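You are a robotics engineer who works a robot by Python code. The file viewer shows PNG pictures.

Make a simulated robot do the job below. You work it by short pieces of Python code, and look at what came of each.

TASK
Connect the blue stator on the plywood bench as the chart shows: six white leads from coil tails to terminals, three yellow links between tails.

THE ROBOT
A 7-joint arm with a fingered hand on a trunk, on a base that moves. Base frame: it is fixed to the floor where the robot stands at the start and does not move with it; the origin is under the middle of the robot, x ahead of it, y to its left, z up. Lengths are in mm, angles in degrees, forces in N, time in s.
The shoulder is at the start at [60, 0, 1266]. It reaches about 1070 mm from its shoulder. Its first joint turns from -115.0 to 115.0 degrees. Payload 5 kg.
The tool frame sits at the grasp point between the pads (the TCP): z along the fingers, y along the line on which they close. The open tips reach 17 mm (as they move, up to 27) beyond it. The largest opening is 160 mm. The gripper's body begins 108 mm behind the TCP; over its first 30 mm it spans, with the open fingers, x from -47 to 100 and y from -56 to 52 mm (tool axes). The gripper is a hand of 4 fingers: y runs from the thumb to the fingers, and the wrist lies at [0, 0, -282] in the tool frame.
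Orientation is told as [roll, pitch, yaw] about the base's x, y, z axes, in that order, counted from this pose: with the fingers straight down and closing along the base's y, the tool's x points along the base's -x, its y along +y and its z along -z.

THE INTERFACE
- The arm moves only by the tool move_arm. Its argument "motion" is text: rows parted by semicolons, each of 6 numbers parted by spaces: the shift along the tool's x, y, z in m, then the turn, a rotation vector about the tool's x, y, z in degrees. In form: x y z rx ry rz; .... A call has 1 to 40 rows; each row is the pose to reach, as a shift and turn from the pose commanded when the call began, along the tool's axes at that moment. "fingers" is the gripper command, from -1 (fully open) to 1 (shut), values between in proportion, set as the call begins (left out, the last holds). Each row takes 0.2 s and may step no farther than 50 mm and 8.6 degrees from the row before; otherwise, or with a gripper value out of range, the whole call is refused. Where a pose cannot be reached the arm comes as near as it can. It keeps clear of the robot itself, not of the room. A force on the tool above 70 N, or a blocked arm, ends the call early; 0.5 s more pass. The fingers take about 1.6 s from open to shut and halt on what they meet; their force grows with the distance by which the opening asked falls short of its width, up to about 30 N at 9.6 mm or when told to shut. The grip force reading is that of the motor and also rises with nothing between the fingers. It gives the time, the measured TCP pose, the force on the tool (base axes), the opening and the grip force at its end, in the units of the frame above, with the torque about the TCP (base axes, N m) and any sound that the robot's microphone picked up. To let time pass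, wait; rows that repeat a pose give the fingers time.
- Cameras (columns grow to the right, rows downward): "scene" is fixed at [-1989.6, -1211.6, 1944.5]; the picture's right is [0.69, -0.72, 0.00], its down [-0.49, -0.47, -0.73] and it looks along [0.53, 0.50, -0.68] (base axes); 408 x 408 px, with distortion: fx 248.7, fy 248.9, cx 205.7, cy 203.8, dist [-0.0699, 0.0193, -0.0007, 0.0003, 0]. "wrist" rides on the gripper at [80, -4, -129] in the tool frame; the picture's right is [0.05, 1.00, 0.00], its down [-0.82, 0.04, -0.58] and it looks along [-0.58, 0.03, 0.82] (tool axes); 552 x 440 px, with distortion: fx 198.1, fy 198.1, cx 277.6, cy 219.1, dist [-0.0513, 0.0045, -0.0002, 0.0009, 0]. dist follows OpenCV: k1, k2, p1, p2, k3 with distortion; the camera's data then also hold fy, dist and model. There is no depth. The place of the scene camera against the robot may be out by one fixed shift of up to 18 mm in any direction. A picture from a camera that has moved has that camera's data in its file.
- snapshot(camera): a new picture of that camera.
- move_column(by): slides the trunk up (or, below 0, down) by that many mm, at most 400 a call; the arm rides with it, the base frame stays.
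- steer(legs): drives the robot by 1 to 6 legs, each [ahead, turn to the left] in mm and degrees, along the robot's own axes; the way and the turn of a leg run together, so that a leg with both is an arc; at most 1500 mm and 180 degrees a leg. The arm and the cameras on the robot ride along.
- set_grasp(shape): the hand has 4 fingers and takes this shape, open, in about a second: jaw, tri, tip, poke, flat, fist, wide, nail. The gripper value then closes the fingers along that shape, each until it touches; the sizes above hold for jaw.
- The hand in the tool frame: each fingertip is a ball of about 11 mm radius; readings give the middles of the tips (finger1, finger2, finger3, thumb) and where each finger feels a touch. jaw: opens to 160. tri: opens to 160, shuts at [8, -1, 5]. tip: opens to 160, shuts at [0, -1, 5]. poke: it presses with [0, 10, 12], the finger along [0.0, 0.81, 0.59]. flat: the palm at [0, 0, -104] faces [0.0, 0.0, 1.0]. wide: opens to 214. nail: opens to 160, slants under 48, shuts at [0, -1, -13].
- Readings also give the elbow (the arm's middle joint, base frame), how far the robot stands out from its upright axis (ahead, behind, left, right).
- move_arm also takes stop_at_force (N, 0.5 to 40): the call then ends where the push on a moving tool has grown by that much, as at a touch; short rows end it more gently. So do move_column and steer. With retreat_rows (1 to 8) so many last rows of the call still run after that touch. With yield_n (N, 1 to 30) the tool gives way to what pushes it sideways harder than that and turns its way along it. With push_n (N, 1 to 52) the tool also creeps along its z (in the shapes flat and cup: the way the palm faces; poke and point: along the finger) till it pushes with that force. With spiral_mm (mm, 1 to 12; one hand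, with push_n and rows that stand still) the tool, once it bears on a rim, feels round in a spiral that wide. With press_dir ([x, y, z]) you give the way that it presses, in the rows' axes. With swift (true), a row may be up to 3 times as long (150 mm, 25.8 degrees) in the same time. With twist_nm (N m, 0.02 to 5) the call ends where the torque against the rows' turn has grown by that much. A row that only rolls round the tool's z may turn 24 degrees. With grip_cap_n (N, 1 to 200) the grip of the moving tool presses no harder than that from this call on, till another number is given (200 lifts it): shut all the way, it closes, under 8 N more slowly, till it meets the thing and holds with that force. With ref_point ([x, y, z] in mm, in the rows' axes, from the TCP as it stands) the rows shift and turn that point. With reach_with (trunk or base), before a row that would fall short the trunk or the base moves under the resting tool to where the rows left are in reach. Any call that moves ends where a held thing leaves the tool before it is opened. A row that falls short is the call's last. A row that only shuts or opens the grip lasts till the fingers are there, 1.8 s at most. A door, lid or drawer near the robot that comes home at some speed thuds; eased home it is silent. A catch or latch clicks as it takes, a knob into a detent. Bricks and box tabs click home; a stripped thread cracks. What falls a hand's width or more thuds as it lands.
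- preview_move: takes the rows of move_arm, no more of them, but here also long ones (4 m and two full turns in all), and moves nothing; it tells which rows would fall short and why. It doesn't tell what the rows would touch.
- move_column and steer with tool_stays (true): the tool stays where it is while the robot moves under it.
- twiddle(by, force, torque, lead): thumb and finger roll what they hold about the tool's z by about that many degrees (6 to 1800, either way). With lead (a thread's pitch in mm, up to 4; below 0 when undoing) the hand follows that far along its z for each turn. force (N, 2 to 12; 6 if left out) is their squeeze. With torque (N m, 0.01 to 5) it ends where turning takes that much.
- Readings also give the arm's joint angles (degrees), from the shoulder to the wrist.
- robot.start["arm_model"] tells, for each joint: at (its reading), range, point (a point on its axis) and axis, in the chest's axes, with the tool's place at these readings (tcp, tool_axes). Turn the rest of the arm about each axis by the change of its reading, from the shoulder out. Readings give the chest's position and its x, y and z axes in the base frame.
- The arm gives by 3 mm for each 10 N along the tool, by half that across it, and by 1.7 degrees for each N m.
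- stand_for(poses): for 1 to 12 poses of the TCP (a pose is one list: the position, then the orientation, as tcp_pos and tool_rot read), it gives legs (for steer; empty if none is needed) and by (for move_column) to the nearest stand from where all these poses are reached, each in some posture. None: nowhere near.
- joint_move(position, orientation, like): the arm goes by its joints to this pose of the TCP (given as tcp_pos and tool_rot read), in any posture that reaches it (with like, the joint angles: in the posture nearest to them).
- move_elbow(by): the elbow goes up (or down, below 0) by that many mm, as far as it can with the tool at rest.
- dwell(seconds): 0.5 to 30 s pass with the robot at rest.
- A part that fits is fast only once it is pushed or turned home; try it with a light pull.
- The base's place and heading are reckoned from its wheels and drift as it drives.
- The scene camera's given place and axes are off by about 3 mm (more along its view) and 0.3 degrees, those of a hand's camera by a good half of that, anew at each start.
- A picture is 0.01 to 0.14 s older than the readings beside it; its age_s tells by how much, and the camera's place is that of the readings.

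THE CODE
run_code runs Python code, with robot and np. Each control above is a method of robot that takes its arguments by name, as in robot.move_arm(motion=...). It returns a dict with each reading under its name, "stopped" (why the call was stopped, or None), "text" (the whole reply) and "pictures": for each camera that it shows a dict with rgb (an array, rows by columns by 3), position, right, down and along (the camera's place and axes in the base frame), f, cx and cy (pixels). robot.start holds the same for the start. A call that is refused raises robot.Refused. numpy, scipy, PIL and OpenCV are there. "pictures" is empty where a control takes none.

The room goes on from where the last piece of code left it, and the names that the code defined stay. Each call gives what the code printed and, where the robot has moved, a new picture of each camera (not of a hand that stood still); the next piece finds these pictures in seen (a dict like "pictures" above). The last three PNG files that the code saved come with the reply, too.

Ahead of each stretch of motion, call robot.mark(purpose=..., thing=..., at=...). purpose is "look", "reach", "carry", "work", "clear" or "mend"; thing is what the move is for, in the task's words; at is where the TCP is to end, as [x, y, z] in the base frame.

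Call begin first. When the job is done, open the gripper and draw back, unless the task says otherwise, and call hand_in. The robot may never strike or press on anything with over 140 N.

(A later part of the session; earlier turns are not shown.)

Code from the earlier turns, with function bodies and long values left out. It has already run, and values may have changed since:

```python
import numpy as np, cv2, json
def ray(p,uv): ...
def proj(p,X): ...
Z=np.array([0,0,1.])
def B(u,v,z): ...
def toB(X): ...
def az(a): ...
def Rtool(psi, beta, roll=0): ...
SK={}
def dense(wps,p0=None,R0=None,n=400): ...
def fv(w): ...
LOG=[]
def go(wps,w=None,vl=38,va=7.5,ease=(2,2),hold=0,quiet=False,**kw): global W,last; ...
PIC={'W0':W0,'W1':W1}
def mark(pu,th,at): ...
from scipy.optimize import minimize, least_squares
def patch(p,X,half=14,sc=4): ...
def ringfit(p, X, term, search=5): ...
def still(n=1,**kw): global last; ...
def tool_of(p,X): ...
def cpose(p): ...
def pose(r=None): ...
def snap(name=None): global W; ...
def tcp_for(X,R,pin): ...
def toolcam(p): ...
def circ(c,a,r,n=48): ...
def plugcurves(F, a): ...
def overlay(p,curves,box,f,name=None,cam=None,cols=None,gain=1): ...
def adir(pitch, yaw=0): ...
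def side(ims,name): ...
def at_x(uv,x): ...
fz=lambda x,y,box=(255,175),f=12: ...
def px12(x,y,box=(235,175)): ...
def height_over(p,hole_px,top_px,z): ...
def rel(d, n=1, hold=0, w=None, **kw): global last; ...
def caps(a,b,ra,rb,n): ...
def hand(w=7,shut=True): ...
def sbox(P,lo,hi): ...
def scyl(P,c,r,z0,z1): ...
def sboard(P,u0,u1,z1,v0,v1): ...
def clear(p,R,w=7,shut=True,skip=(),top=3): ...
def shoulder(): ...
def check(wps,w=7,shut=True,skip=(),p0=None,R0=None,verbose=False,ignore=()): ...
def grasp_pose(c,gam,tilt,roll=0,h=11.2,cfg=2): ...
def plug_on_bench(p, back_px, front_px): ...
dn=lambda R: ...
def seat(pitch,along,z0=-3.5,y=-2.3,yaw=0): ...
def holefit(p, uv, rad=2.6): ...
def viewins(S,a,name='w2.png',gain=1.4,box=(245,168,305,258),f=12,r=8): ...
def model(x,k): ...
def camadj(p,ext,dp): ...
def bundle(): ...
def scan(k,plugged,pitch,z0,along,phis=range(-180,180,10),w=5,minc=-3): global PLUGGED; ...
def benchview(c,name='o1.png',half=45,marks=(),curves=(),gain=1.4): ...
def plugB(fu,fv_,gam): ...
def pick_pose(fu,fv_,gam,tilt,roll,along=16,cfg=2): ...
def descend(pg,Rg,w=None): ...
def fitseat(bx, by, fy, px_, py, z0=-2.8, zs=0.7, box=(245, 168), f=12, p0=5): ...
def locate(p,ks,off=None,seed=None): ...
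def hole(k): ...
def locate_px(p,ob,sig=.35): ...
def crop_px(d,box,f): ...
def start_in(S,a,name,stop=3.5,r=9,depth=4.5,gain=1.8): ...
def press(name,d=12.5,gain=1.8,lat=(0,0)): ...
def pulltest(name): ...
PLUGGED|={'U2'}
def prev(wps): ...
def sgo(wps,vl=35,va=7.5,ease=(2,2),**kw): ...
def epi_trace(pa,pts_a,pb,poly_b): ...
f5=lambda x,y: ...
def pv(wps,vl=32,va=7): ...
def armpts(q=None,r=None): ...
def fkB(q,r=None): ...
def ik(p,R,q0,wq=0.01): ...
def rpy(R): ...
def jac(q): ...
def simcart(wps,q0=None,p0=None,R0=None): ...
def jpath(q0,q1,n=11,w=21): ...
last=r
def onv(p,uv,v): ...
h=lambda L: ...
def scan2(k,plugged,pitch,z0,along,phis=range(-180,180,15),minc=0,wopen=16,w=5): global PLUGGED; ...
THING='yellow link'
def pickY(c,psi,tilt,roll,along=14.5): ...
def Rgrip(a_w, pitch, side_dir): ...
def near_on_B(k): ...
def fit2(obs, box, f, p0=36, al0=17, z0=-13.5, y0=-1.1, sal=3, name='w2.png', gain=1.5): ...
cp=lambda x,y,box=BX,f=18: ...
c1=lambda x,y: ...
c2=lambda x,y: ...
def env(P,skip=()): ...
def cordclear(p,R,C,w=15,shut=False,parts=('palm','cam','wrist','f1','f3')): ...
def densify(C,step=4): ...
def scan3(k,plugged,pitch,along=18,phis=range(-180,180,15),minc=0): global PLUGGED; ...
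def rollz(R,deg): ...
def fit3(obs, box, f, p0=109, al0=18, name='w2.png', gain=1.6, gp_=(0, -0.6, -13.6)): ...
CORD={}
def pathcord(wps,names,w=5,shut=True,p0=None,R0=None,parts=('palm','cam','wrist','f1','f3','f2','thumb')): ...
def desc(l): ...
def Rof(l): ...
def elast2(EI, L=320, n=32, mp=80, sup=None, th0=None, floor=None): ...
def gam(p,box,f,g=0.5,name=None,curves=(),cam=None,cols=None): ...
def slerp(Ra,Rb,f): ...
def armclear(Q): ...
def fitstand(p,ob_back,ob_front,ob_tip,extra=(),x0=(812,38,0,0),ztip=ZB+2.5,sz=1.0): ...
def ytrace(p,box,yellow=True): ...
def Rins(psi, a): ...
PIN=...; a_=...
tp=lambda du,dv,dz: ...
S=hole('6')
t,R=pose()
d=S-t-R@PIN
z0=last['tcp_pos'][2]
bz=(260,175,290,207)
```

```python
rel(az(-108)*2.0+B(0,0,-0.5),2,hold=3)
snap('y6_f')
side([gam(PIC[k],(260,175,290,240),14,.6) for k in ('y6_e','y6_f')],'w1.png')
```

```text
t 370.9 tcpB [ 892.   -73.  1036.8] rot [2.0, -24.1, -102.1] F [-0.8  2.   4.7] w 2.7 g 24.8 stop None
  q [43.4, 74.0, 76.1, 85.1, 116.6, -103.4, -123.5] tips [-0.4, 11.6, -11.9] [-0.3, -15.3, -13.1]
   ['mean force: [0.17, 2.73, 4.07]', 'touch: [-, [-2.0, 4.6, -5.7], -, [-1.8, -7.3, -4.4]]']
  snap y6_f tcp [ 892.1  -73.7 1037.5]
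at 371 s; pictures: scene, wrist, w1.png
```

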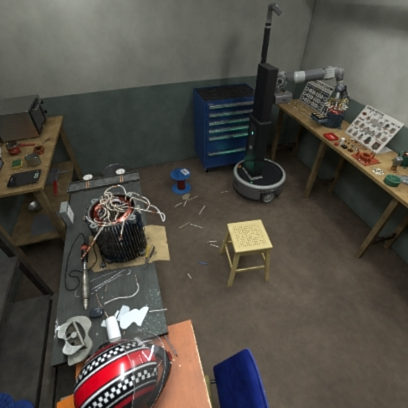

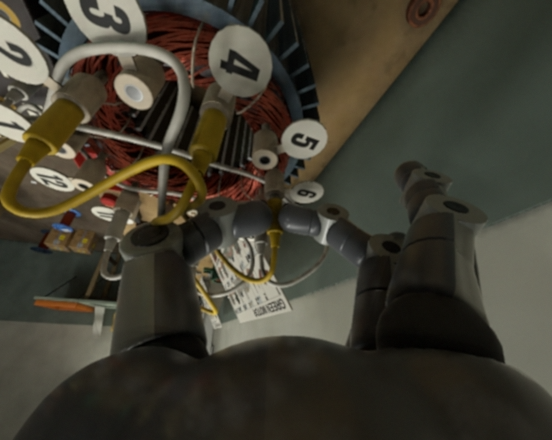

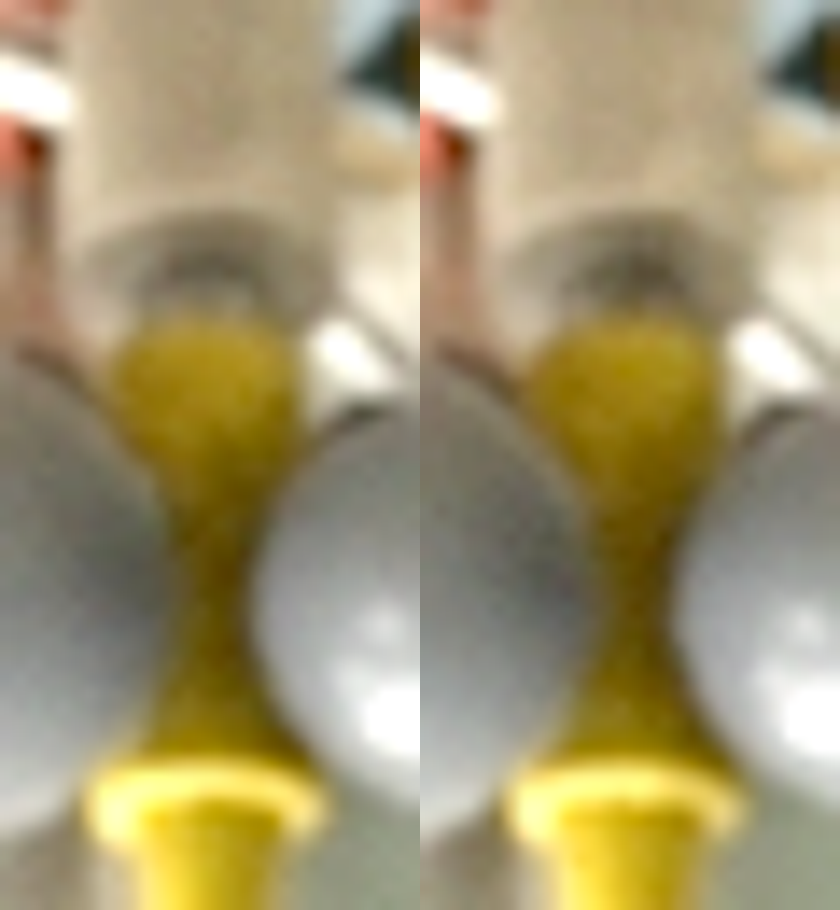

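```python
prev=None
for l in LOG:
    tx=l.get('text','')
    if 'mean force' in tx or 'heard' in tx:
        print(round(l['time'],1),toB(l['tcp_pos']).round(1),'dz',round(l['tcp_pos'][2]-prev['tcp_pos'][2],1),'F',toB(np.array(l['contact_force'])).round(1),'mean',None if l.get('mean force') is None else toB(np.array(l['mean force'])).round(1),[x for x in tx.split('\n') if x.startswith('heard')],'stop' if l['stopped'] else '',l['grip_force'])
    prev=l
side([gam(PIC[k],(260,175,290,240),12,.6) for k in ('h4','i4','p4','q4')],'w1.png')
```

```text
13.0 [ 583.8 -245.   839.2] dz 1.2 F [-1.2 -0.3  6.7] mean [-3.3 -0.3  4.7] []  4.9
18.3 [ 587.  -246.5  864.7] dz -0.2 F [ 0.2 -0.2 -0.5] mean [0.  0.1 0.1] []  0.1
22.9 [ 581.8 -249.9  819.4] dz -0.4 F [-0.1  0.6  5.2] mean [-0.1  0.4  2.8] []  4.7
33.7 [ 643.9 -129.3  959.8] dz -0.2 F [-0.2 -1.   0. ] mean [-0.1  0.3  0.8] []  18.0
35.7 [ 643.4 -130.5  955.6] dz -4.2 F [-0.5  0.2  6.4] mean [-0.1 -0.8  6.8] []  17.6
37.6 [ 643.4 -130.6  955.5] dz -0.1 F [-0.  -0.4 -0.2] mean [-0.1 -0.1  0.1] []  0.0
39.6 [ 651.9 -123.8  966.1] dz 0.1 F [-1.   0.6  1.4] mean [-0.3  0.2  0.2] []  25.1
41.8 [ 650.6 -124.9  961.4] dz -4.7 F [-3.6  0.8 15.4] mean [-3.4  1.6 15. ] ['heard: snap']  25.4
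42.9 [ 651.6 -124.8  961.3] dz -0.1 F [-3.8  2.8 -1.2] mean [-3.4  3.4 -1.3] []  24.8
43.6 [ 651.1 -125.5  963.2] dz 1.9 F [-1.6  2.3 -3.5] mean [-2.6  2.5 -3.4] []  25.2
46.0 [ 650.9 -125.5  962.7] dz -0.5 F [-0.8 -0.4 -0.3] mean [-0.5 -0.1  0.1] []  0.0
56.7 [580.5 148.3 822.1] dz -2.2 F [ 0.4 -1.4  7.4] mean [ 0.2 -0.9  5.3] []  0.0
57.8 [582.4 151.4 823.3] dz 1.2 F [1.1 1.  6.9] mean [1.2 0.8 5.2] []  4.5
58.7 [582.  151.  823.7] dz 0.4 F [ 0.6 -0.7  4. ] mean [1.4 1.2 4.6] []  19.5
73.5 [ 841.6 -160.5 1035.1] dz -8.7 F [ 0.7 -1.4  9. ] mean None ['heard: snap']  29.6
74.8 [ 841.8 -160.7 1035.2] dz 0.1 F [-0.2 -0.2 -3.3] mean [-0.1 -0.3 -2.5] []  28.1
76.4 [ 841.6 -160.  1035.8] dz 0.6 F [ 0.4 -0.3 -1.2] mean [ 0.  -0.1 -0.7] []  0.0
87.0 [616.2 114.5 823.7] dz -0.6 F [ 0.6 -0.4  5.1] mean [-0.  -0.1  4.3] []  7.9
97.3 [690.5 -89.9 963.3] dz 0.2 F [-0.2 -1.7  1.8] mean [-0.5 -0.5  0.8] []  30.2
99.6 [691.1 -91.9 955.3] dz -8.0 F [-4.2 -0.3  1.4] mean [-3.5 -1.3 18.8] [] stop 29.7
100.9 [691.6 -92.1 955.5] dz 0.2 F [-1.7 -0.4  2.4] mean [-2.2 -0.1  1.5] []  0.0
103.2 [696.8 -87.6 960.6] dz 0.1 F [-0.6 -0.9 -1.2] mean [-0.1  0.1  0.2] []  24.9
105.0 [697.  -88.1 954.1] dz -6.5 F [-1.9  0.7 18.6] mean [-2.7 -0.6 18.6] ['heard: snap']  24.9
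106.2 [696.9 -89.1 957.5] dz 3.4 F [-2.3  0.9 -2.1] mean [-2.1  1.4 -2.5] []  24.9
107.3 [699.3 -89.3 961.5] dz 4.0 F [-1.6  0.9 -0.7] mean [-2.3  1.1 -1.5] []  25.5
108.1 [698.8 -88.  968.2] dz 6.7 F [ 0.2 -0.2  0.9] mean None ['heard: pop']  25.4
110.5 [696.8 -89.  954.8] dz -13.4 F [-1.4  0.5 11.6] mean [-2.1  1.2 10.9] ['heard: snap']  25.1
111.6 [698.5 -88.9 956. ] dz 1.2 F [-2.9  0.2 -2.5] mean [-2.8 -0.1 -2.6] []  25.7
112.8 [696.6 -89.  958.1] dz 2.1 F [-0.8  1.2  1.1] mean [-2.1  0.1  0. ] []  0.0
125.0 [624.7 202.9 823.2] dz -0.2 F [ 1.  -0.1  2.6] mean [1.  0.3 2.8] []  0.1
126.8 [622.2 202.3 825.3] dz 2.1 F [-3.2 -1.1  7.7] mean [-1.4  0.2  5.9] []  7.1
141.4 [ 893.5 -111.5 1045.9] dz -0.1 F [-0.8  1.3  1.1] mean [-0.1  0.3  1.1] []  13.5
143.3 [ 892.7 -110.9 1039.2] dz -6.7 F [-0.4 -1.4  9.9] mean [-0.8 -0.8  8.4] ['heard: snap']  30.3
144.2 [ 892.7 -110.9 1039.2] dz 0.0 F [-0.4 -0.   4.5] mean [-0.7 -0.9  4.4] []  29.8
145.1 [ 893.  -110.9 1039.3] dz 0.1 F [-3.  -0.3 -3. ] mean [-3.5 -0.9 -3.6] []  30.1
161.4 [645.6 124.2 823.8] dz 0.4 F [-0.5  0.7  3.7] mean [-0.5 -0.1  4.3] []  6.7
176.8 [ 689.1 -131.7  963.9] dz 0.0 F [0.8 0.7 0.8] mean [-0.1  1.8  0.8] []  13.7
179.1 [ 685.3 -130.9  952.8] dz -11.1 F [-2.5  0.8  5.8] mean [-2.8  0.7  6.2] []  5.3
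183.0 [ 697.4 -127.4  963.7] dz 0.0 F [-0.4  1.6 -0.4] mean [-0.2  0.1  0.1] []  25.1
184.8 [ 695.3 -127.9  958.2] dz -5.5 F [-0.8 -1.5 12. ] mean [-1.2 -0.7 12.6] ['heard: snap']  25.4
185.7 [ 695.1 -128.1  958.6] dz 0.4 F [ 0.7 -0.1  4.6] mean [-0.6 -0.   4.4] []  24.7
186.6 [ 695.7 -128.8  959.7] dz 1.1 F [-2.8  1.3  0.2] mean [-1.8  2.2  0.2] []  25.2
206.3 [615.3 179.  821.3] dz -0.8 F [0.1 0.8 3.4] mean [-0.4  0.2  3.7] []  7.6
220.0 [ 772.7 -144.  1045. ] dz 0.0 F [ 0.8 -2.6  0.7] mean [ 0.2 -1.2  1.1] []  13.4
221.9 [ 772.6 -143.5 1038.3] dz -6.7 F [-3.4 -1.9 15.7] mean [-2.4 -1.7 15.7] ['heard: snap']  29.8
223.0 [ 772.7 -143.4 1038.3] dz 0.0 F [-4.8 -0.9  0.2] mean [-4.4 -1.2  0.5] []  29.5
224.9 [ 772.8 -143.4 1038.3] dz 0.0 F [-0.7 -0.2 -0.5] mean [-0.4 -0.  -0.2] []  0.1
236.6 [ 636.3 -238.   822. ] dz -0.3 F [-0.2 -1.1  5.1] mean [-0.4 -0.7  4.2] []  6.7
242.3 [ 535.8 -231.2  824.3] dz 0.0 F [ 0.7 -0.1  0.9] mean [-0.1 -0.1  0.1] []  0.0
261.3 [ 810.8 -169.5 1035.2] dz -9.9 F [ 0.1 -2.5  8.2] mean [ 0.3 -2.1  8.1] ['heard: snap']  25.7
262.2 [ 810.5 -171.4 1037. ] dz 1.8 F [-0.7 -2.9 -0.7] mean [-1.  -2.  -0.8] []  25.0
263.5 [ 811.3 -168.3 1036.6] dz -0.4 F [ 0.5  0.2 -0.9] mean [-0.5 -0.8 -0.4] []  0.0
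279.1 [ 838.7 -206.2  834.8] dz 0.2 F [-0.8  0.6  1.3] mean [-0.1 -0.3  0.3] []  19.8
293.3 [ 838.8  -25.9 1031.4] dz -7.0 F [ 0.6 -1.9 11. ] mean [ 1.9 -2.1 11.5] ['heard: snap']  24.6
294.2 [ 839.4  -25.3 1029.9] dz -1.5 F [ 1.5 -2.4 -0.2] mean [ 2.1 -2.1 -0.2] []  24.8
295.5 [ 839.2  -25.4 1030.6] dz 0.7 F [-0.1 -0.7  0.1] mean [ 0.5 -1.   0.4] []  0.1
304.9 [674.3 194.7 823.7] dz 1.2 F [1.6 0.1 4.7] mean [ 1.  -0.3  4.8] []  7.3
308.5 [729.5 187.6 965.2] dz 103.2 F [0.2 0.9 0.4] mean None ['heard: thud'] stop 4.7
319.9 [718.1 140.1 826. ] dz 1.3 F [-1.  -1.1  5.9] mean [-0.4 -0.4  4.1] []  6.7
340.6 [ 769.4  -42.9 1037.5] dz -8.8 F [-3.2 -0.2  9. ] mean [-3.5 -0.3  8.5] ['heard: snap']  24.3
342.8 [ 769.5  -42.9 1037.6] dz 0.1 F [-0.5 -0.2 -0.8] mean [-0.3 -0.3 -0. ] []  0.1
353.4 [817.4  34.8 837.6] dz -0.1 F [-0.3 -0.2 -0.1] mean [-0.1 -0.1  0.1] []  19.1
369.8 [ 892.   -72.9 1036.9] dz -3.9 F [-2.5 -1.4  3.4] mean [-2.2 -1.  13.7] [] stop 24.9
370.9 [ 892.   -73.  1036.8] dz -0.1 F [-0.8  2.   4.7] mean [-1.2  2.5  4.1] []  24.8
at 371 s; pictures: w1.png
```

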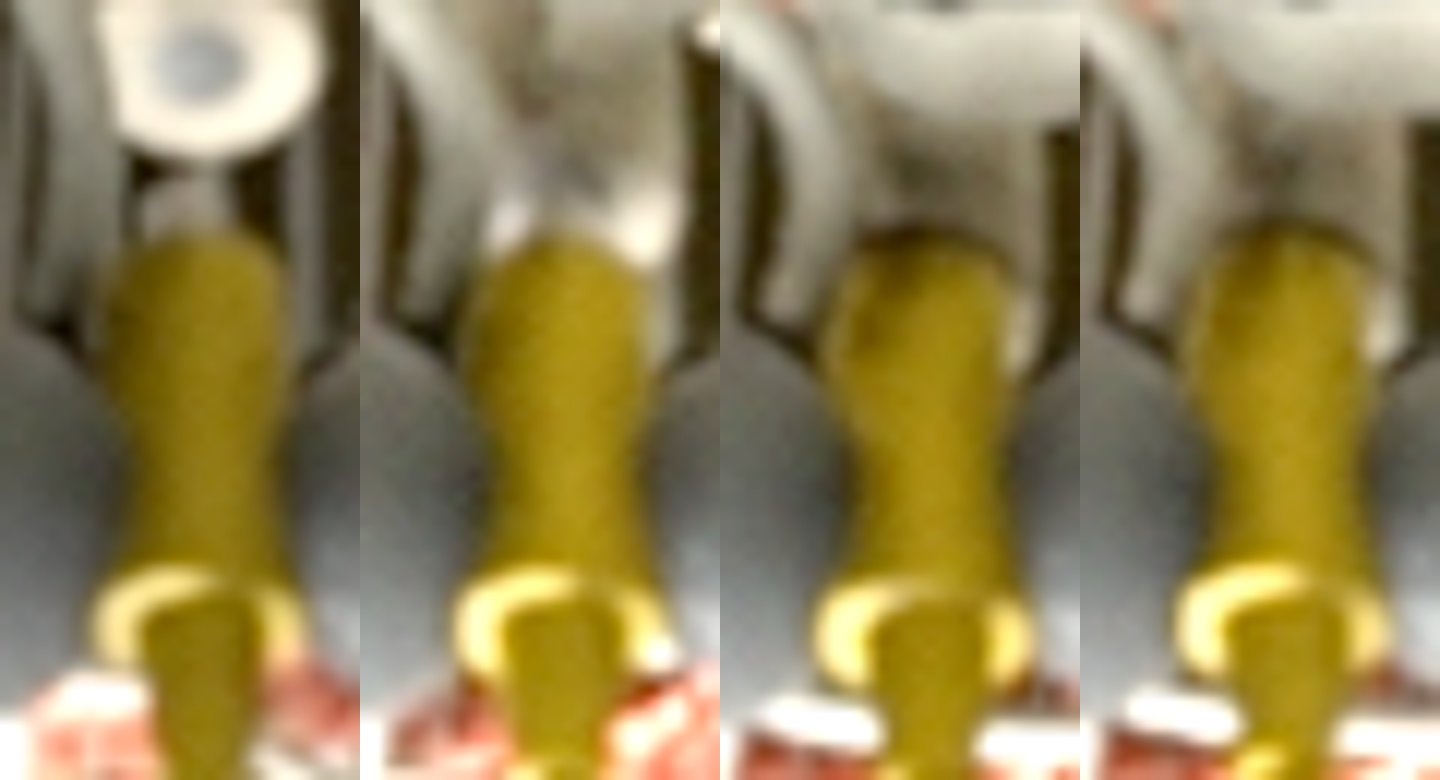

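```python
z0=last['tcp_pos'][2]
rel(B(-0.6,0,-9.5),6,hold=2,stop_at_force=17,fingers=1,grip_cap_n=32)
print('travel',z0-last['tcp_pos'][2])
snap('y6_g')
side([gam(PIC[k],(260,175,290,245),14,.6) for k in ('y6_f','y6_g')],'w1.png')
```

```text
t 372.9 tcpB [ 891.7  -72.9 1037. ] rot [2.2, -24.4, -102.1] F [-3.   0.6  3. ] w 1.8 g 30.1 stop stopped in row 7: the force on the tool changed by as much as was asked; the commanded pose now lies on the row's line, as far along as the tool got
  q [43.2, 73.6, 75.7, 85.3, 116.5, -103.0, -123.3] tips [-0.4, 11.6, -11.9] [0.1, -15.1, -13.1]
   ['touch: [-, [-1.9, 4.6, -4.1], -, [-2.5, -7.2, -3.6]]', "stopped in row 7: the force on the tool changed by as much as was asked; the commanded pose now lies on the row's line, as far along as the tool got"]
travel -0.20000000000004547
  snap y6_g tcp [ 891.5  -72.3 1036.3]
at 373 s; pictures: scene, wrist, w1.png
```

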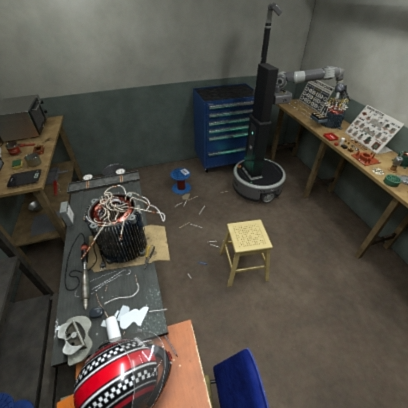

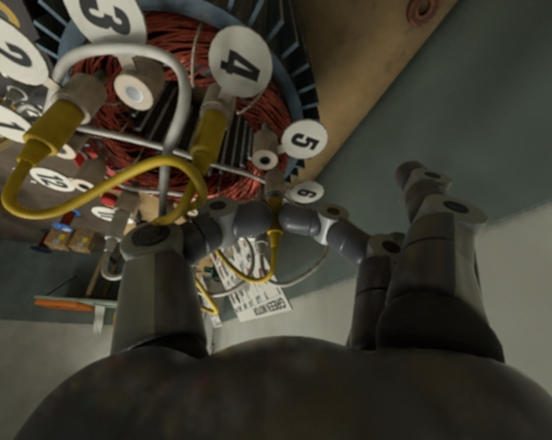

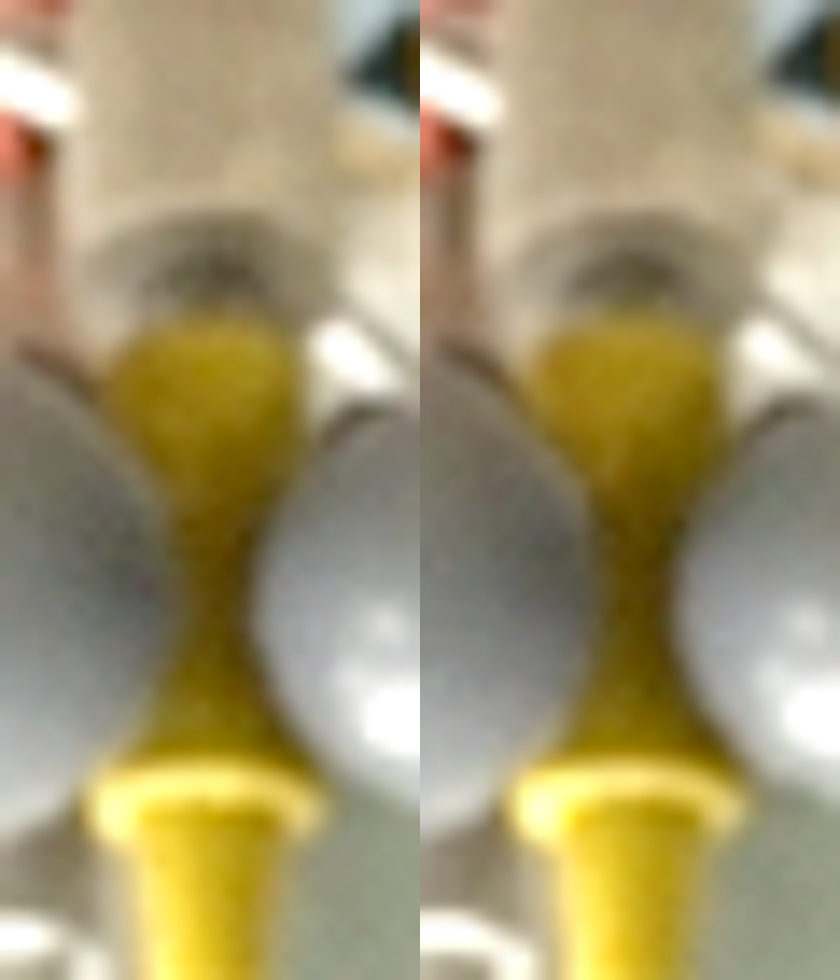

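```python
bz=(255,170,295,255);f=12
o5=holefit(W,(264,160),3.4);print(o5)
side([gam(W,bz,f,.6),gam(W,(110,60,160,145),12,1.0)],'w1.png')
```

```text
[264.29208251 160.63489003]
at 373 s; pictures: w1.png
```

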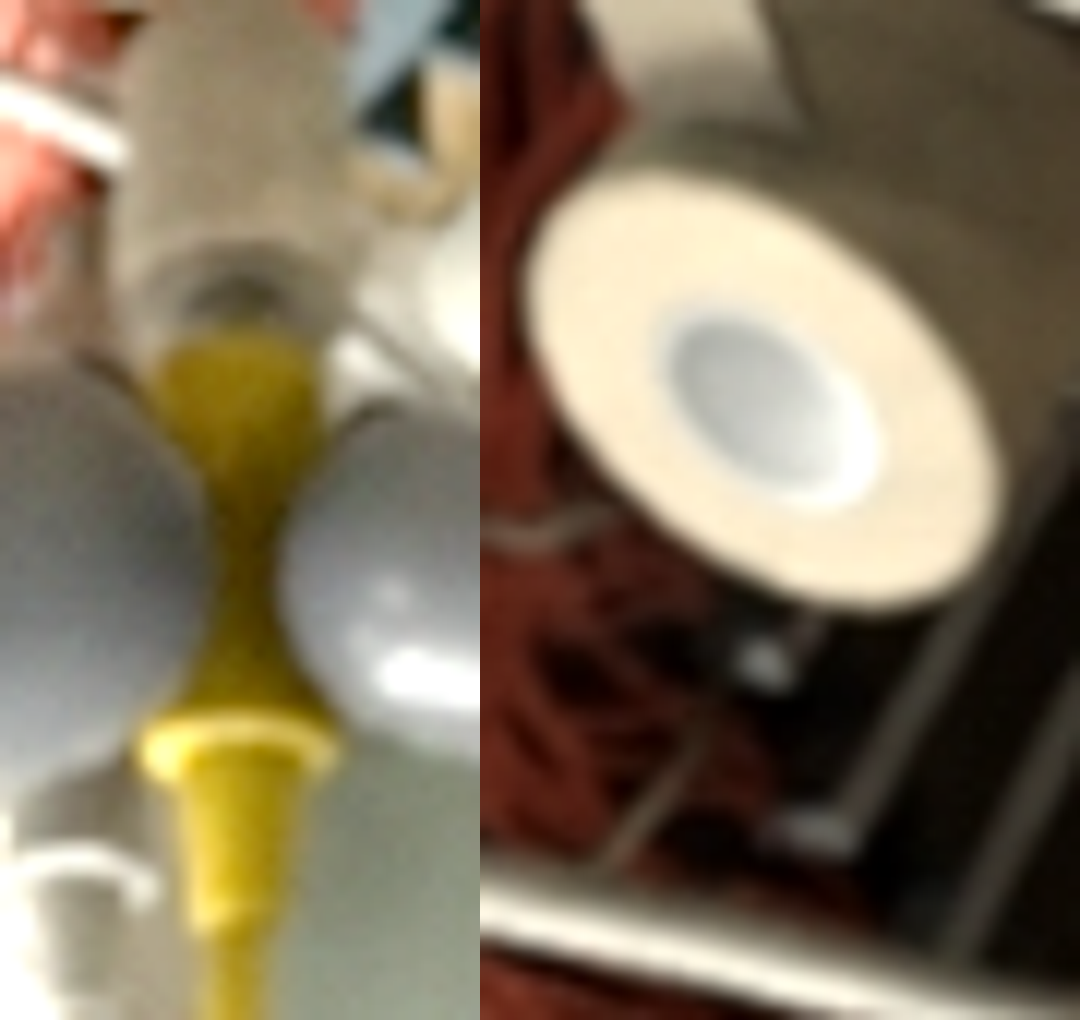

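```python
ob={'5':o5,'6':cp(235,305,bz,12),'3':cp(765-480,400,(110,60),12)}
LOC=locate_px(W,ob,sig=.4);S=hole('6');print(toB(S).round(1))
def fitin(S,obs,box,f,p=None):
    p=p or W
    g=lambda X:(proj(p,X)-np.array(box[:2])+.5)*f
    def mk(x):
        a=B(x[0],x[1],-1.);a/=np.linalg.norm(a);return S-a*x[2]+B(x[3],x[4],0),a
    def res(x):
        F,a=mk(x);cv=plugcurves(F,a)
        return np.r_[(g(F-26*a)[0]-obs['back'][0])/(.3*f),(g(cv[1])[:,1].min()-obs['back'][1])/(.3*f),(g(F)[0]-obs['front'][0])/(.4*f),(g(cv[0])[:,1].min()-obs['front'][1])/(.3*f),(g(F-36*a)-obs['boot'])/(.5*f),x[3]/.3,x[4]/.3,x[0]/.3,x[1]/.3]
    o=least_squares(res,[0,0,5,0,0]);F,a=mk(o.x);t,R=p['tcp']
    print('gap',o.x[2].round(1),'axis',toB(a).round(3),'res',o.fun.round(1),'F tool',((F-t)@R).round(1),'a tool',(a@R).round(3),'pitch',np.degrees(np.arctan2((a@R)[2],-(a@R)[0])).round(1))
    return F,a
for dd in (-2,0,2):
    F,a=fitin(S+ray(W,ob['6'])*dd,{'back':(240,714),'front':(237,333),'boot':(243,928)},bz,12)
F,a=fitin(S,{'back':(240,714),'front':(237,333),'boot':(243,928)},bz,12)
gam(W,bz,12,.6,'w1.png',curves=plugcurves(F,a)+[circ(S,Z,8.2),circ(S,Z,2.8)])
```

```text
shift [-0.7  1.4 -1.7] [ 0.04 -0.02 -0.03] res {'5': [-0.0, -0.6], '6': [0.0, 0.5], '3': [-0.0, 0.1]}
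[ 888.3  -71.2 1025.1]
gap 6.6 axis [-0.005 -0.006 -1.   ] res [ 0.1  0.2 -0.1  0.2 -0.1 -0.7  0.   0.1 -0.  -0. ] F tool [ 4.8 -2.9  1.5] a tool [ 0.41  -0.039  0.911] pitch 114.2
gap 6.4 axis [-0.014  0.02  -1.   ] res [ 0.1  0.5 -0.1  0.5 -0.1 -1.4  0.   0.2 -0.   0.1] F tool [ 3.8 -2.8  3.5] a tool [ 0.435 -0.041  0.9  ] pitch 115.8
gap 6.3 axis [-0.024  0.046 -0.999] res [ 0.1  0.6 -0.2  0.8 -0.1 -2.1 -0.   0.4 -0.1  0.2] F tool [ 2.7 -2.8  5.4] a tool [ 0.459 -0.042  0.887] pitch 117.4
gap 6.4 axis [-0.014  0.02  -1.   ] res [ 0.1  0.5 -0.1  0.5 -0.1 -1.4  0.   0.2 -0.   0.1] F tool [ 3.8 -2.8  3.5] a tool [ 0.435 -0.041  0.9  ] pitch 115.8
at 373 s; pictures: w1.png
```

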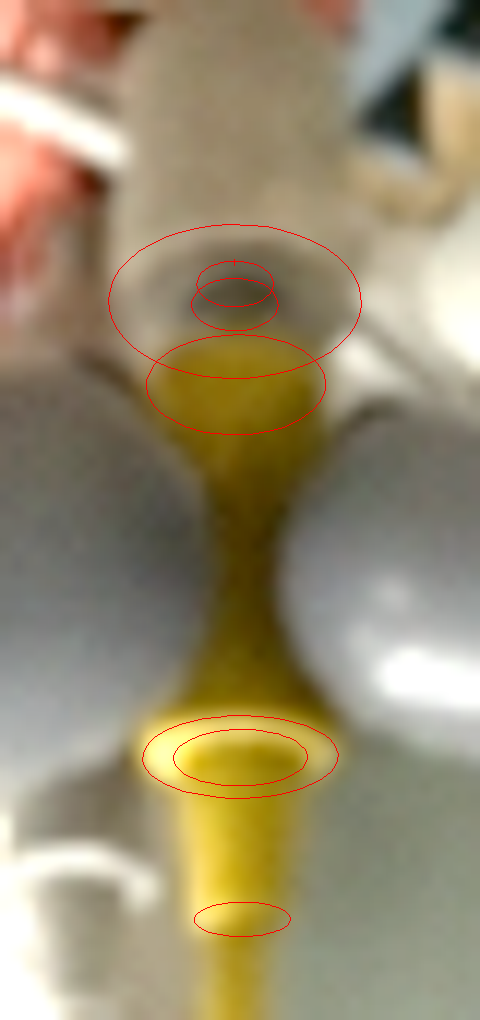

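```python
ob['6']=cp(235,315,bz,12)
LOC=locate_px(W,ob,sig=.4);S=hole('6');print(toB(S).round(1))
F,a=fitin(S,{'back':(240,714),'front':(237,333),'boot':(243,928)},bz,12)
t,R=pose();G=F-19*a;Gt=(G-t)@R;print('G in tool',Gt.round(1))
d=R@(Gt-np.array([0,-1.6,-13.2]));print(toB(d).round(1))
mark('mend',THING,t+d)
still(1,fingers=fv(15))
snap('y6_h')
side([gam(PIC[k],(255,170,295,255),12,.6) for k in ('y6_g','y6_h')],'w1.png')
```

```text
shift [-0.7  1.6 -1.5] [-0.01 -0.04 -0.09] res {'5': [0.1, -0.3], '6': [0.1, 0.0], '3': [-0.1, 0.2]}
[ 888.3  -71.4 1025.7]
gap 5.6 axis [-0.016  0.024 -1.   ] res [ 0.1  0.5 -0.2  0.5 -0.1 -1.4  0.   0.3 -0.1  0.1] F tool [ 3.6 -2.8  3.7] a tool [ 0.438 -0.041  0.898] pitch 116.0
G in tool [ -4.7  -2.1 -13.3]
[ 0.8 -4.2  2. ]
t 374.4 tcpB [ 892.   -72.4 1037.2] rot [2.1, -24.4, -102.2] F [0.1 0.4 0.1] w 16.1 g 0.0 stop None
  q [43.2, 73.6, 75.7, 85.4, 116.6, -103.0, -123.2] tips [-0.3, 19.2, -11.8] [0.0, -20.9, -14.2]
   []
  snap y6_h tcp [ 892.2  -73.6 1036.4]
at 375 s; pictures: scene, wrist, w1.png
```

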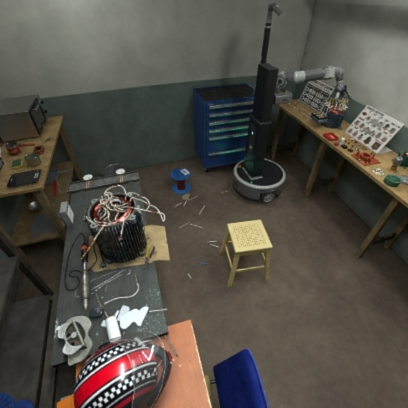

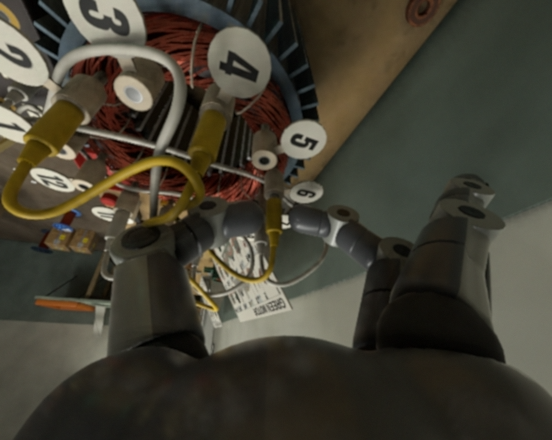

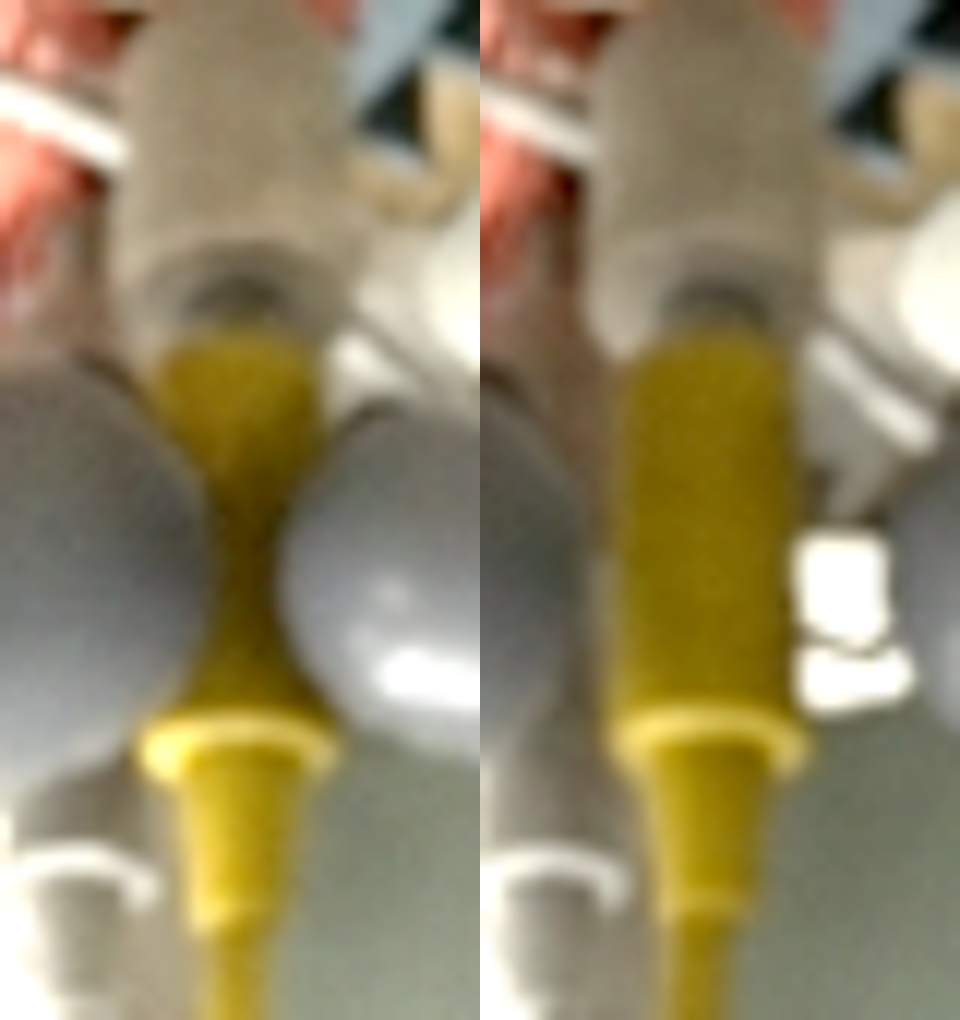

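```python
rel(d+B(-0.9,-0.3,0.5),2)
still(2,fingers=1,grip_cap_n=26)
print(toB(np.array(last.get('mean force') or last['contact_force'])).round(1))
snap('y6_i')
side([gam(PIC[k],(255,165,295,250),12,.6) for k in ('y6_h','y6_i')],'w1.png')
```

```text
t 376.0 tcpB [ 893.5  -78.5 1038.2] rot [2.1, -24.4, -102.3] F [ 0.5  1.3 -0.2] w 15.5 g 0.1 stop None
  q [43.5, 73.6, 75.7, 84.9, 116.6, -102.9, -123.8] tips [-0.3, 19.2, -11.8] [-0.5, -19.7, -13.8]
   []
t 377.6 tcpB [ 892.4  -77.8 1036.9] rot [2.1, -24.4, -102.2] F [-1.  -0.2  0.4] w 5.7 g 26.2 stop None
  q [43.5, 73.6, 75.7, 85.0, 116.5, -102.9, -123.8] tips [-0.1, 12.5, -12.4] [-0.3, -15.6, -14.0]
   ['touch: [-, [-0.5, 5.7, -12.7], -, [0.2, -5.5, -12.1]]']
[-0.3  0.6  0.6]
  snap y6_i tcp [ 893.6  -77.2 1037.2]
at 378 s; pictures: scene, wrist, w1.png
```

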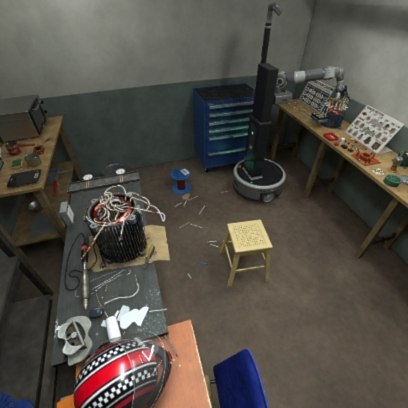

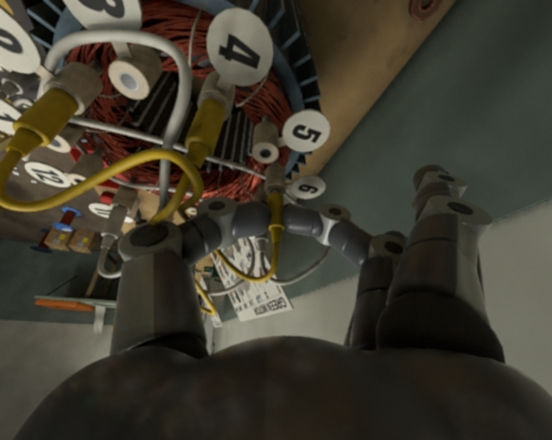

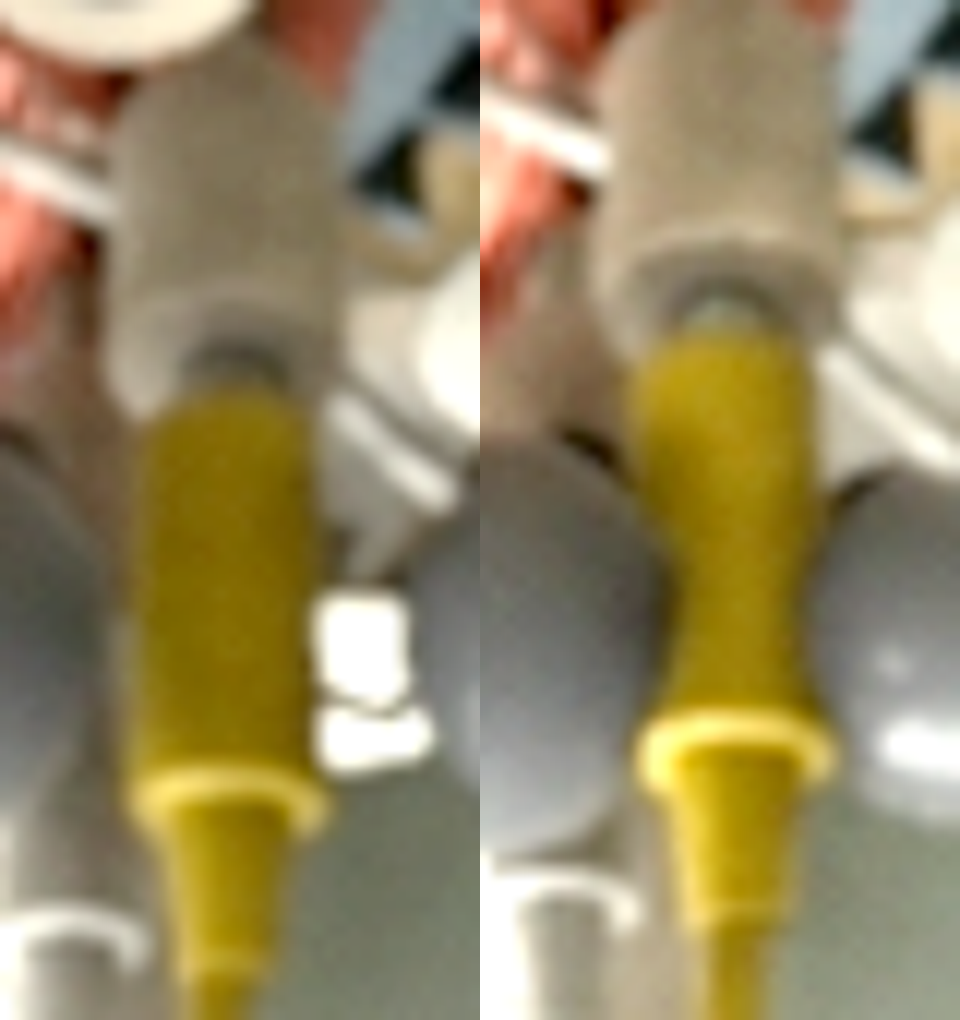

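```python
mark('work',THING,pose()[0]+[0,0,-6])
z0=last['tcp_pos'][2]
rel(B(-0.6,-1.0,-12),7,hold=2,stop_at_force=21)
print('travel',z0-last['tcp_pos'][2])
snap('y6_j')
side([gam(PIC[k],(255,165,295,250),12,.6) for k in ('y6_i','y6_j')],'w1.png')
```

```text
t 379.5 tcpB [ 892.8  -78.2 1032.4] rot [2.5, -24.5, -102.4] F [ 0.8  1.9 12.1] w 6.3 g 26.3 stop None
  q [43.6, 73.9, 75.3, 85.3, 115.7, -102.1, -123.7] tips [-0.1, 12.5, -12.4] [-0.2, -15.0, -15.3]
   ['mean force: [1.45, -0.02, 11.8]', 'touch: [-, [1.1, 6.2, -11.5], -, [0.6, -5.8, -11.4]]', 'heard: snap']
travel 4.5
  snap y6_j tcp [ 893.   -77.4 1032.4]
at 380 s; pictures: scene, wrist, w1.png
```

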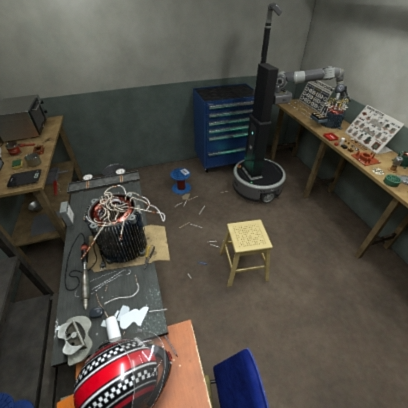

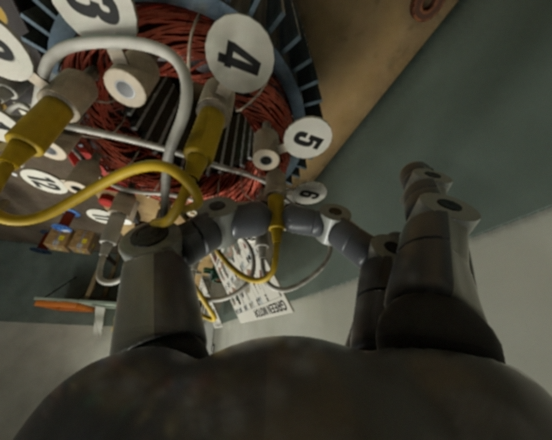

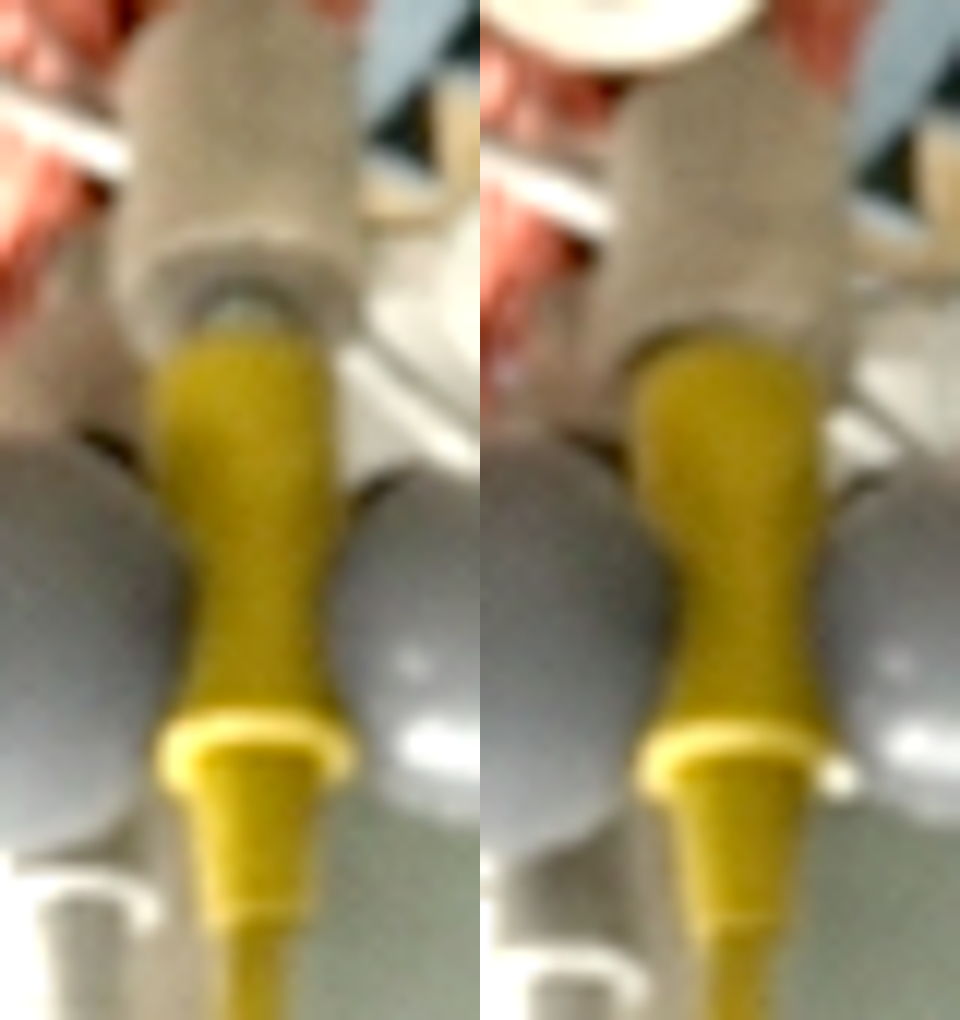

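```python
rel(B(0.5,0.8,7.3),2,hold=2)
snap('y6_k')
side([gam(PIC[k],(255,165,295,250),12,.6) for k in ('y6_j','y6_k')],'w1.png')
```

```text
t 380.4 tcpB [ 892.5  -79.2 1032.5] rot [2.3, -24.4, -102.3] F [-0.3 -0.1 -0.1] w 5.1 g 25.8 stop None
  q [43.5, 73.6, 75.2, 85.3, 116.2, -102.2, -123.8] tips [-0.1, 12.5, -12.4] [0.0, -16.0, -13.7]
   ['mean force: [0.12, 0.53, 0.01]', 'touch: [-, [0.5, 5.7, -12.7], -, [-0.7, -6.1, -13.1]]']
  snap y6_k tcp [ 891.7  -77.5 1032.8]
at 380 s; pictures: scene, wrist, w1.png
```

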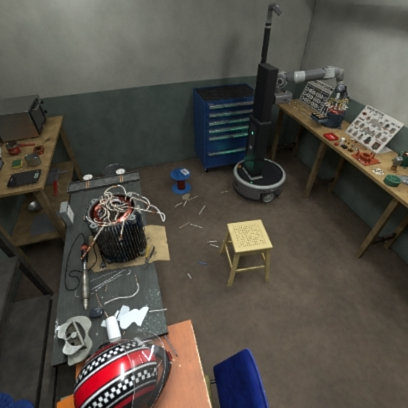

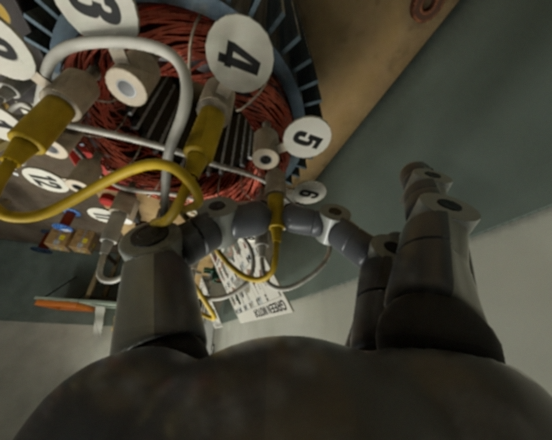

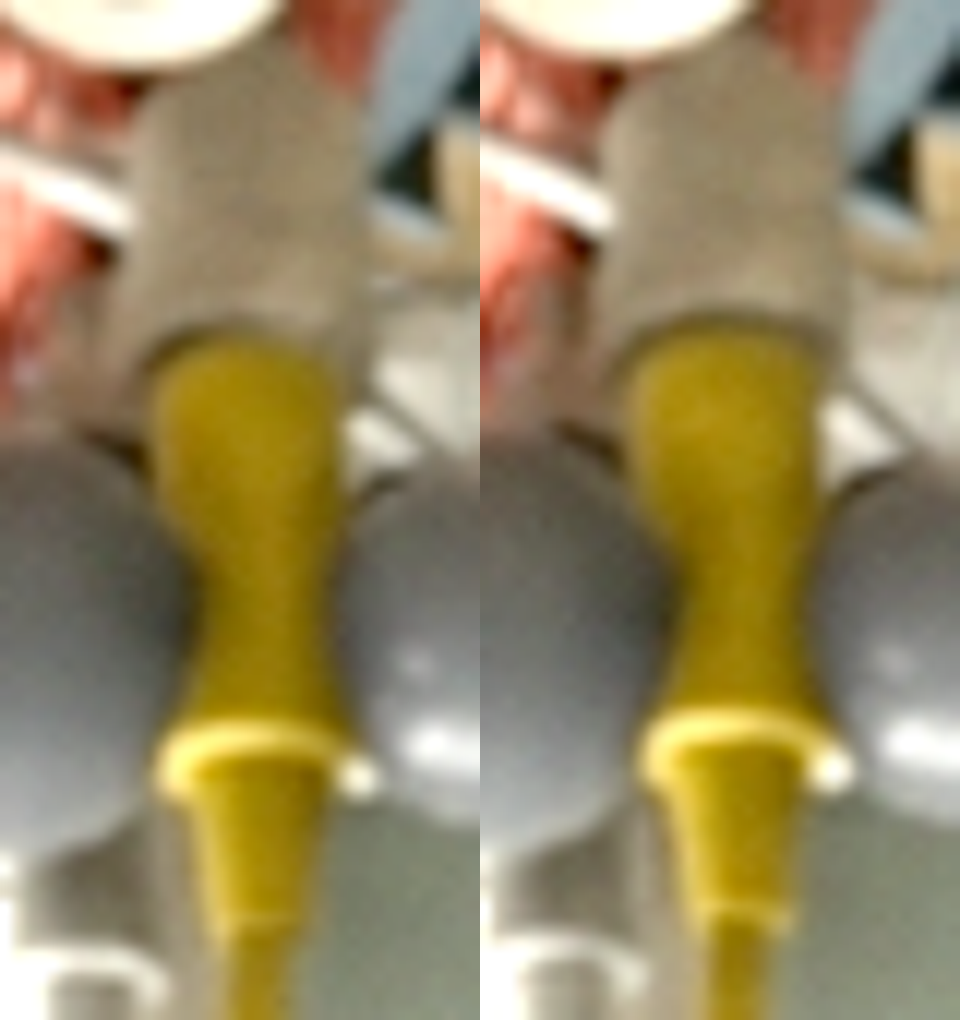

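```python
rel(B(0,0,1.3),1,hold=2)
PLUGGED.add('6')
for pit in (100,110,120):
    scan3('2',PLUGGED,pit);scan3('12',PLUGGED-{'2'},pit)
for pit in (35,50,65):
    scan2('2',PLUGGED,pit,-13,19);scan2('12',PLUGGED-{'2'},pit,-13,19)
```

```text
t 381.1 tcpB [ 892.5  -79.4 1033. ] rot [2.3, -24.4, -102.3] F [-0.5  2.1  0.5] w 4.9 g 26.7 stop None
  q [43.5, 73.6, 75.2, 85.3, 116.2, -102.2, -123.8] tips [-0.1, 12.5, -12.4] [0.5, -14.4, -14.0]
   ['mean force: [1.03, 1.7, 0.16]', 'touch: [-, [0.2, 6.1, -12.0], -, [0.1, -6.1, -12.0]]']
2 pitch 100 -180:7 -165:7 -150:7 -135:7 -120:7 -105:7 -90:7 -75:1 -60:4 120:4 135:4 150:7 165:7
12 pitch 100 -180:1 -105:7 -90:7 -75:7 -60:7 -45:7 -30:7 -15:7 0:1 60:1
2 pitch 110 -180:8 -165:8 -150:8 -135:8 -120:8 -105:8 -90:8 -75:2 -60:0 120:3 135:8 150:8 165:8
12 pitch 110 -180:2 -105:6 -90:8 -75:8 -60:8 -45:8 -30:8 -15:8
2 pitch 120 -180:8 -165:8 -150:8 -135:8 -120:8 -105:8 -90:8 -75:4 135:8 150:8 165:8
12 pitch 120 -105:4 -90:8 -75:8 -60:8 -45:8 -30:8 -15:7
2 pitch 35 -180:4(wd776) -165:8 -150:8 -135:8 -75:8 -60:8 -45:7 150:1 165:8(wd777)
12 pitch 35 -120:4 -105:8 -90:8 -75:8 -60:8 -45:8 -30:8 -15:8 0:3
2 pitch 50 -180:8 -165:8 -150:8 -135:8 -120:8 -75:6 -60:8 -45:8 150:8 165:8
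12 pitch 50 -120:4 -105:8 -90:8 -75:8 -60:8 -45:8 -30:8 -15:8 0:3
2 pitch 65 -180:8 -165:8 -150:8 -135:8 -120:8 -105:7 -75:4 -60:8 -45:8 150:8 165:8
12 pitch 65 -120:3 -105:8 -90:8 -75:8 -60:8 -45:8 -30:8 -15:8 0:3
at 381 s; pictures: scene, wrist
```

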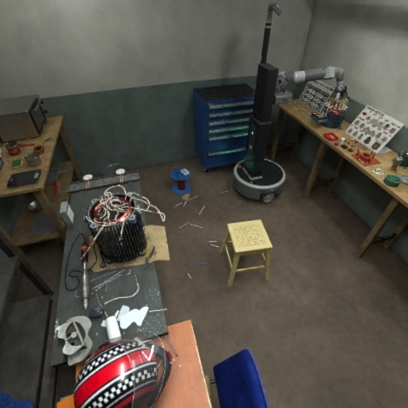

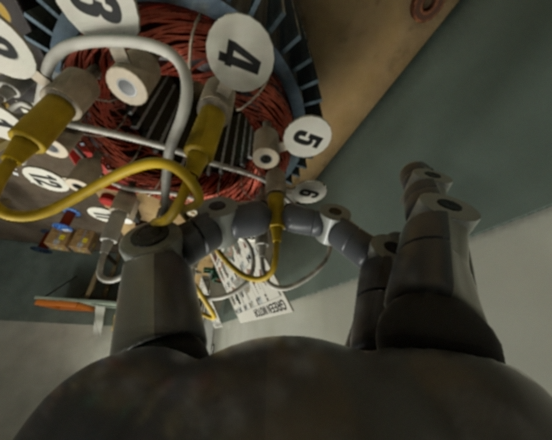

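```python
t,R=pose()
R2=Rtool(-50,55);PADc=np.array([0,-1.8,-13.0])
p2=SK['2']+[0,0,19]-R2@PADc;pre2=p2-az(-50)*38+Z*12
CORD['Y612']=densify(np.array([(889,-73,1063),(885,-80,1095),(860,-80,1100),(845,-40,1085),(835,-15,1080),(800,-35,1085),(778,-42,1085),(770,-40,1063)],float))
w1=[(t+az(85)*22+Z*6,R),(B(908,0,1068),R)]
w2=[(B(880,70,1105),slerp(R,R2,.2)),(B(810,120,1115),slerp(R,R2,.55)),(B(745,60,1085),slerp(R,R2,.9)),(pre2,R2)]
check(w1+w2,17,False);print(pv(w1+w2),pathcord(w2,['Y104','Y612'],17,False,p0=w1[-1][0],R0=R))
Q,em=simcart(w1+w2);print(em,np.abs(np.diff(Q,axis=0)).max(),Q[::12].round(),Q[-1].round())
```

```text
n 61 wrist dist 398 647 min at 58 [(2.6, 'thumb', 'plug6', 0), (3.1, 'thumb', 'plug4', 3), (9.0, 'f3', 'wall', 5), (12.7, 'thumb', 'tails', 0), (16.2, 'f2', 'tags', 0)]
(29, 'every row is in reach') {'Y104': (14.4, 'thumb', 0), 'Y612': (15.6, 'thumb', 0)}
0.0009848853171003787 3.538465898864912 [[  42.   73.   75.   85.  117. -103. -123.]
 [  34.   67.   75.   85.  123. -102. -104.]
 [  36.   58.   74.   99.  119.  -91.  -69.]
 [  35.   50.   71.  111.  112.  -84.  -30.]
 [  30.   42.   65.  121.  107.  -83.   12.]
 [  24.   38.   56.  129.  105.  -87.   53.]
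 [  24.   41.   45.  130.   98.  -88.   85.]] [ 25.  42.  44. 130.  97. -88.  87.]
at 381 s; pictures: scene, wrist
```

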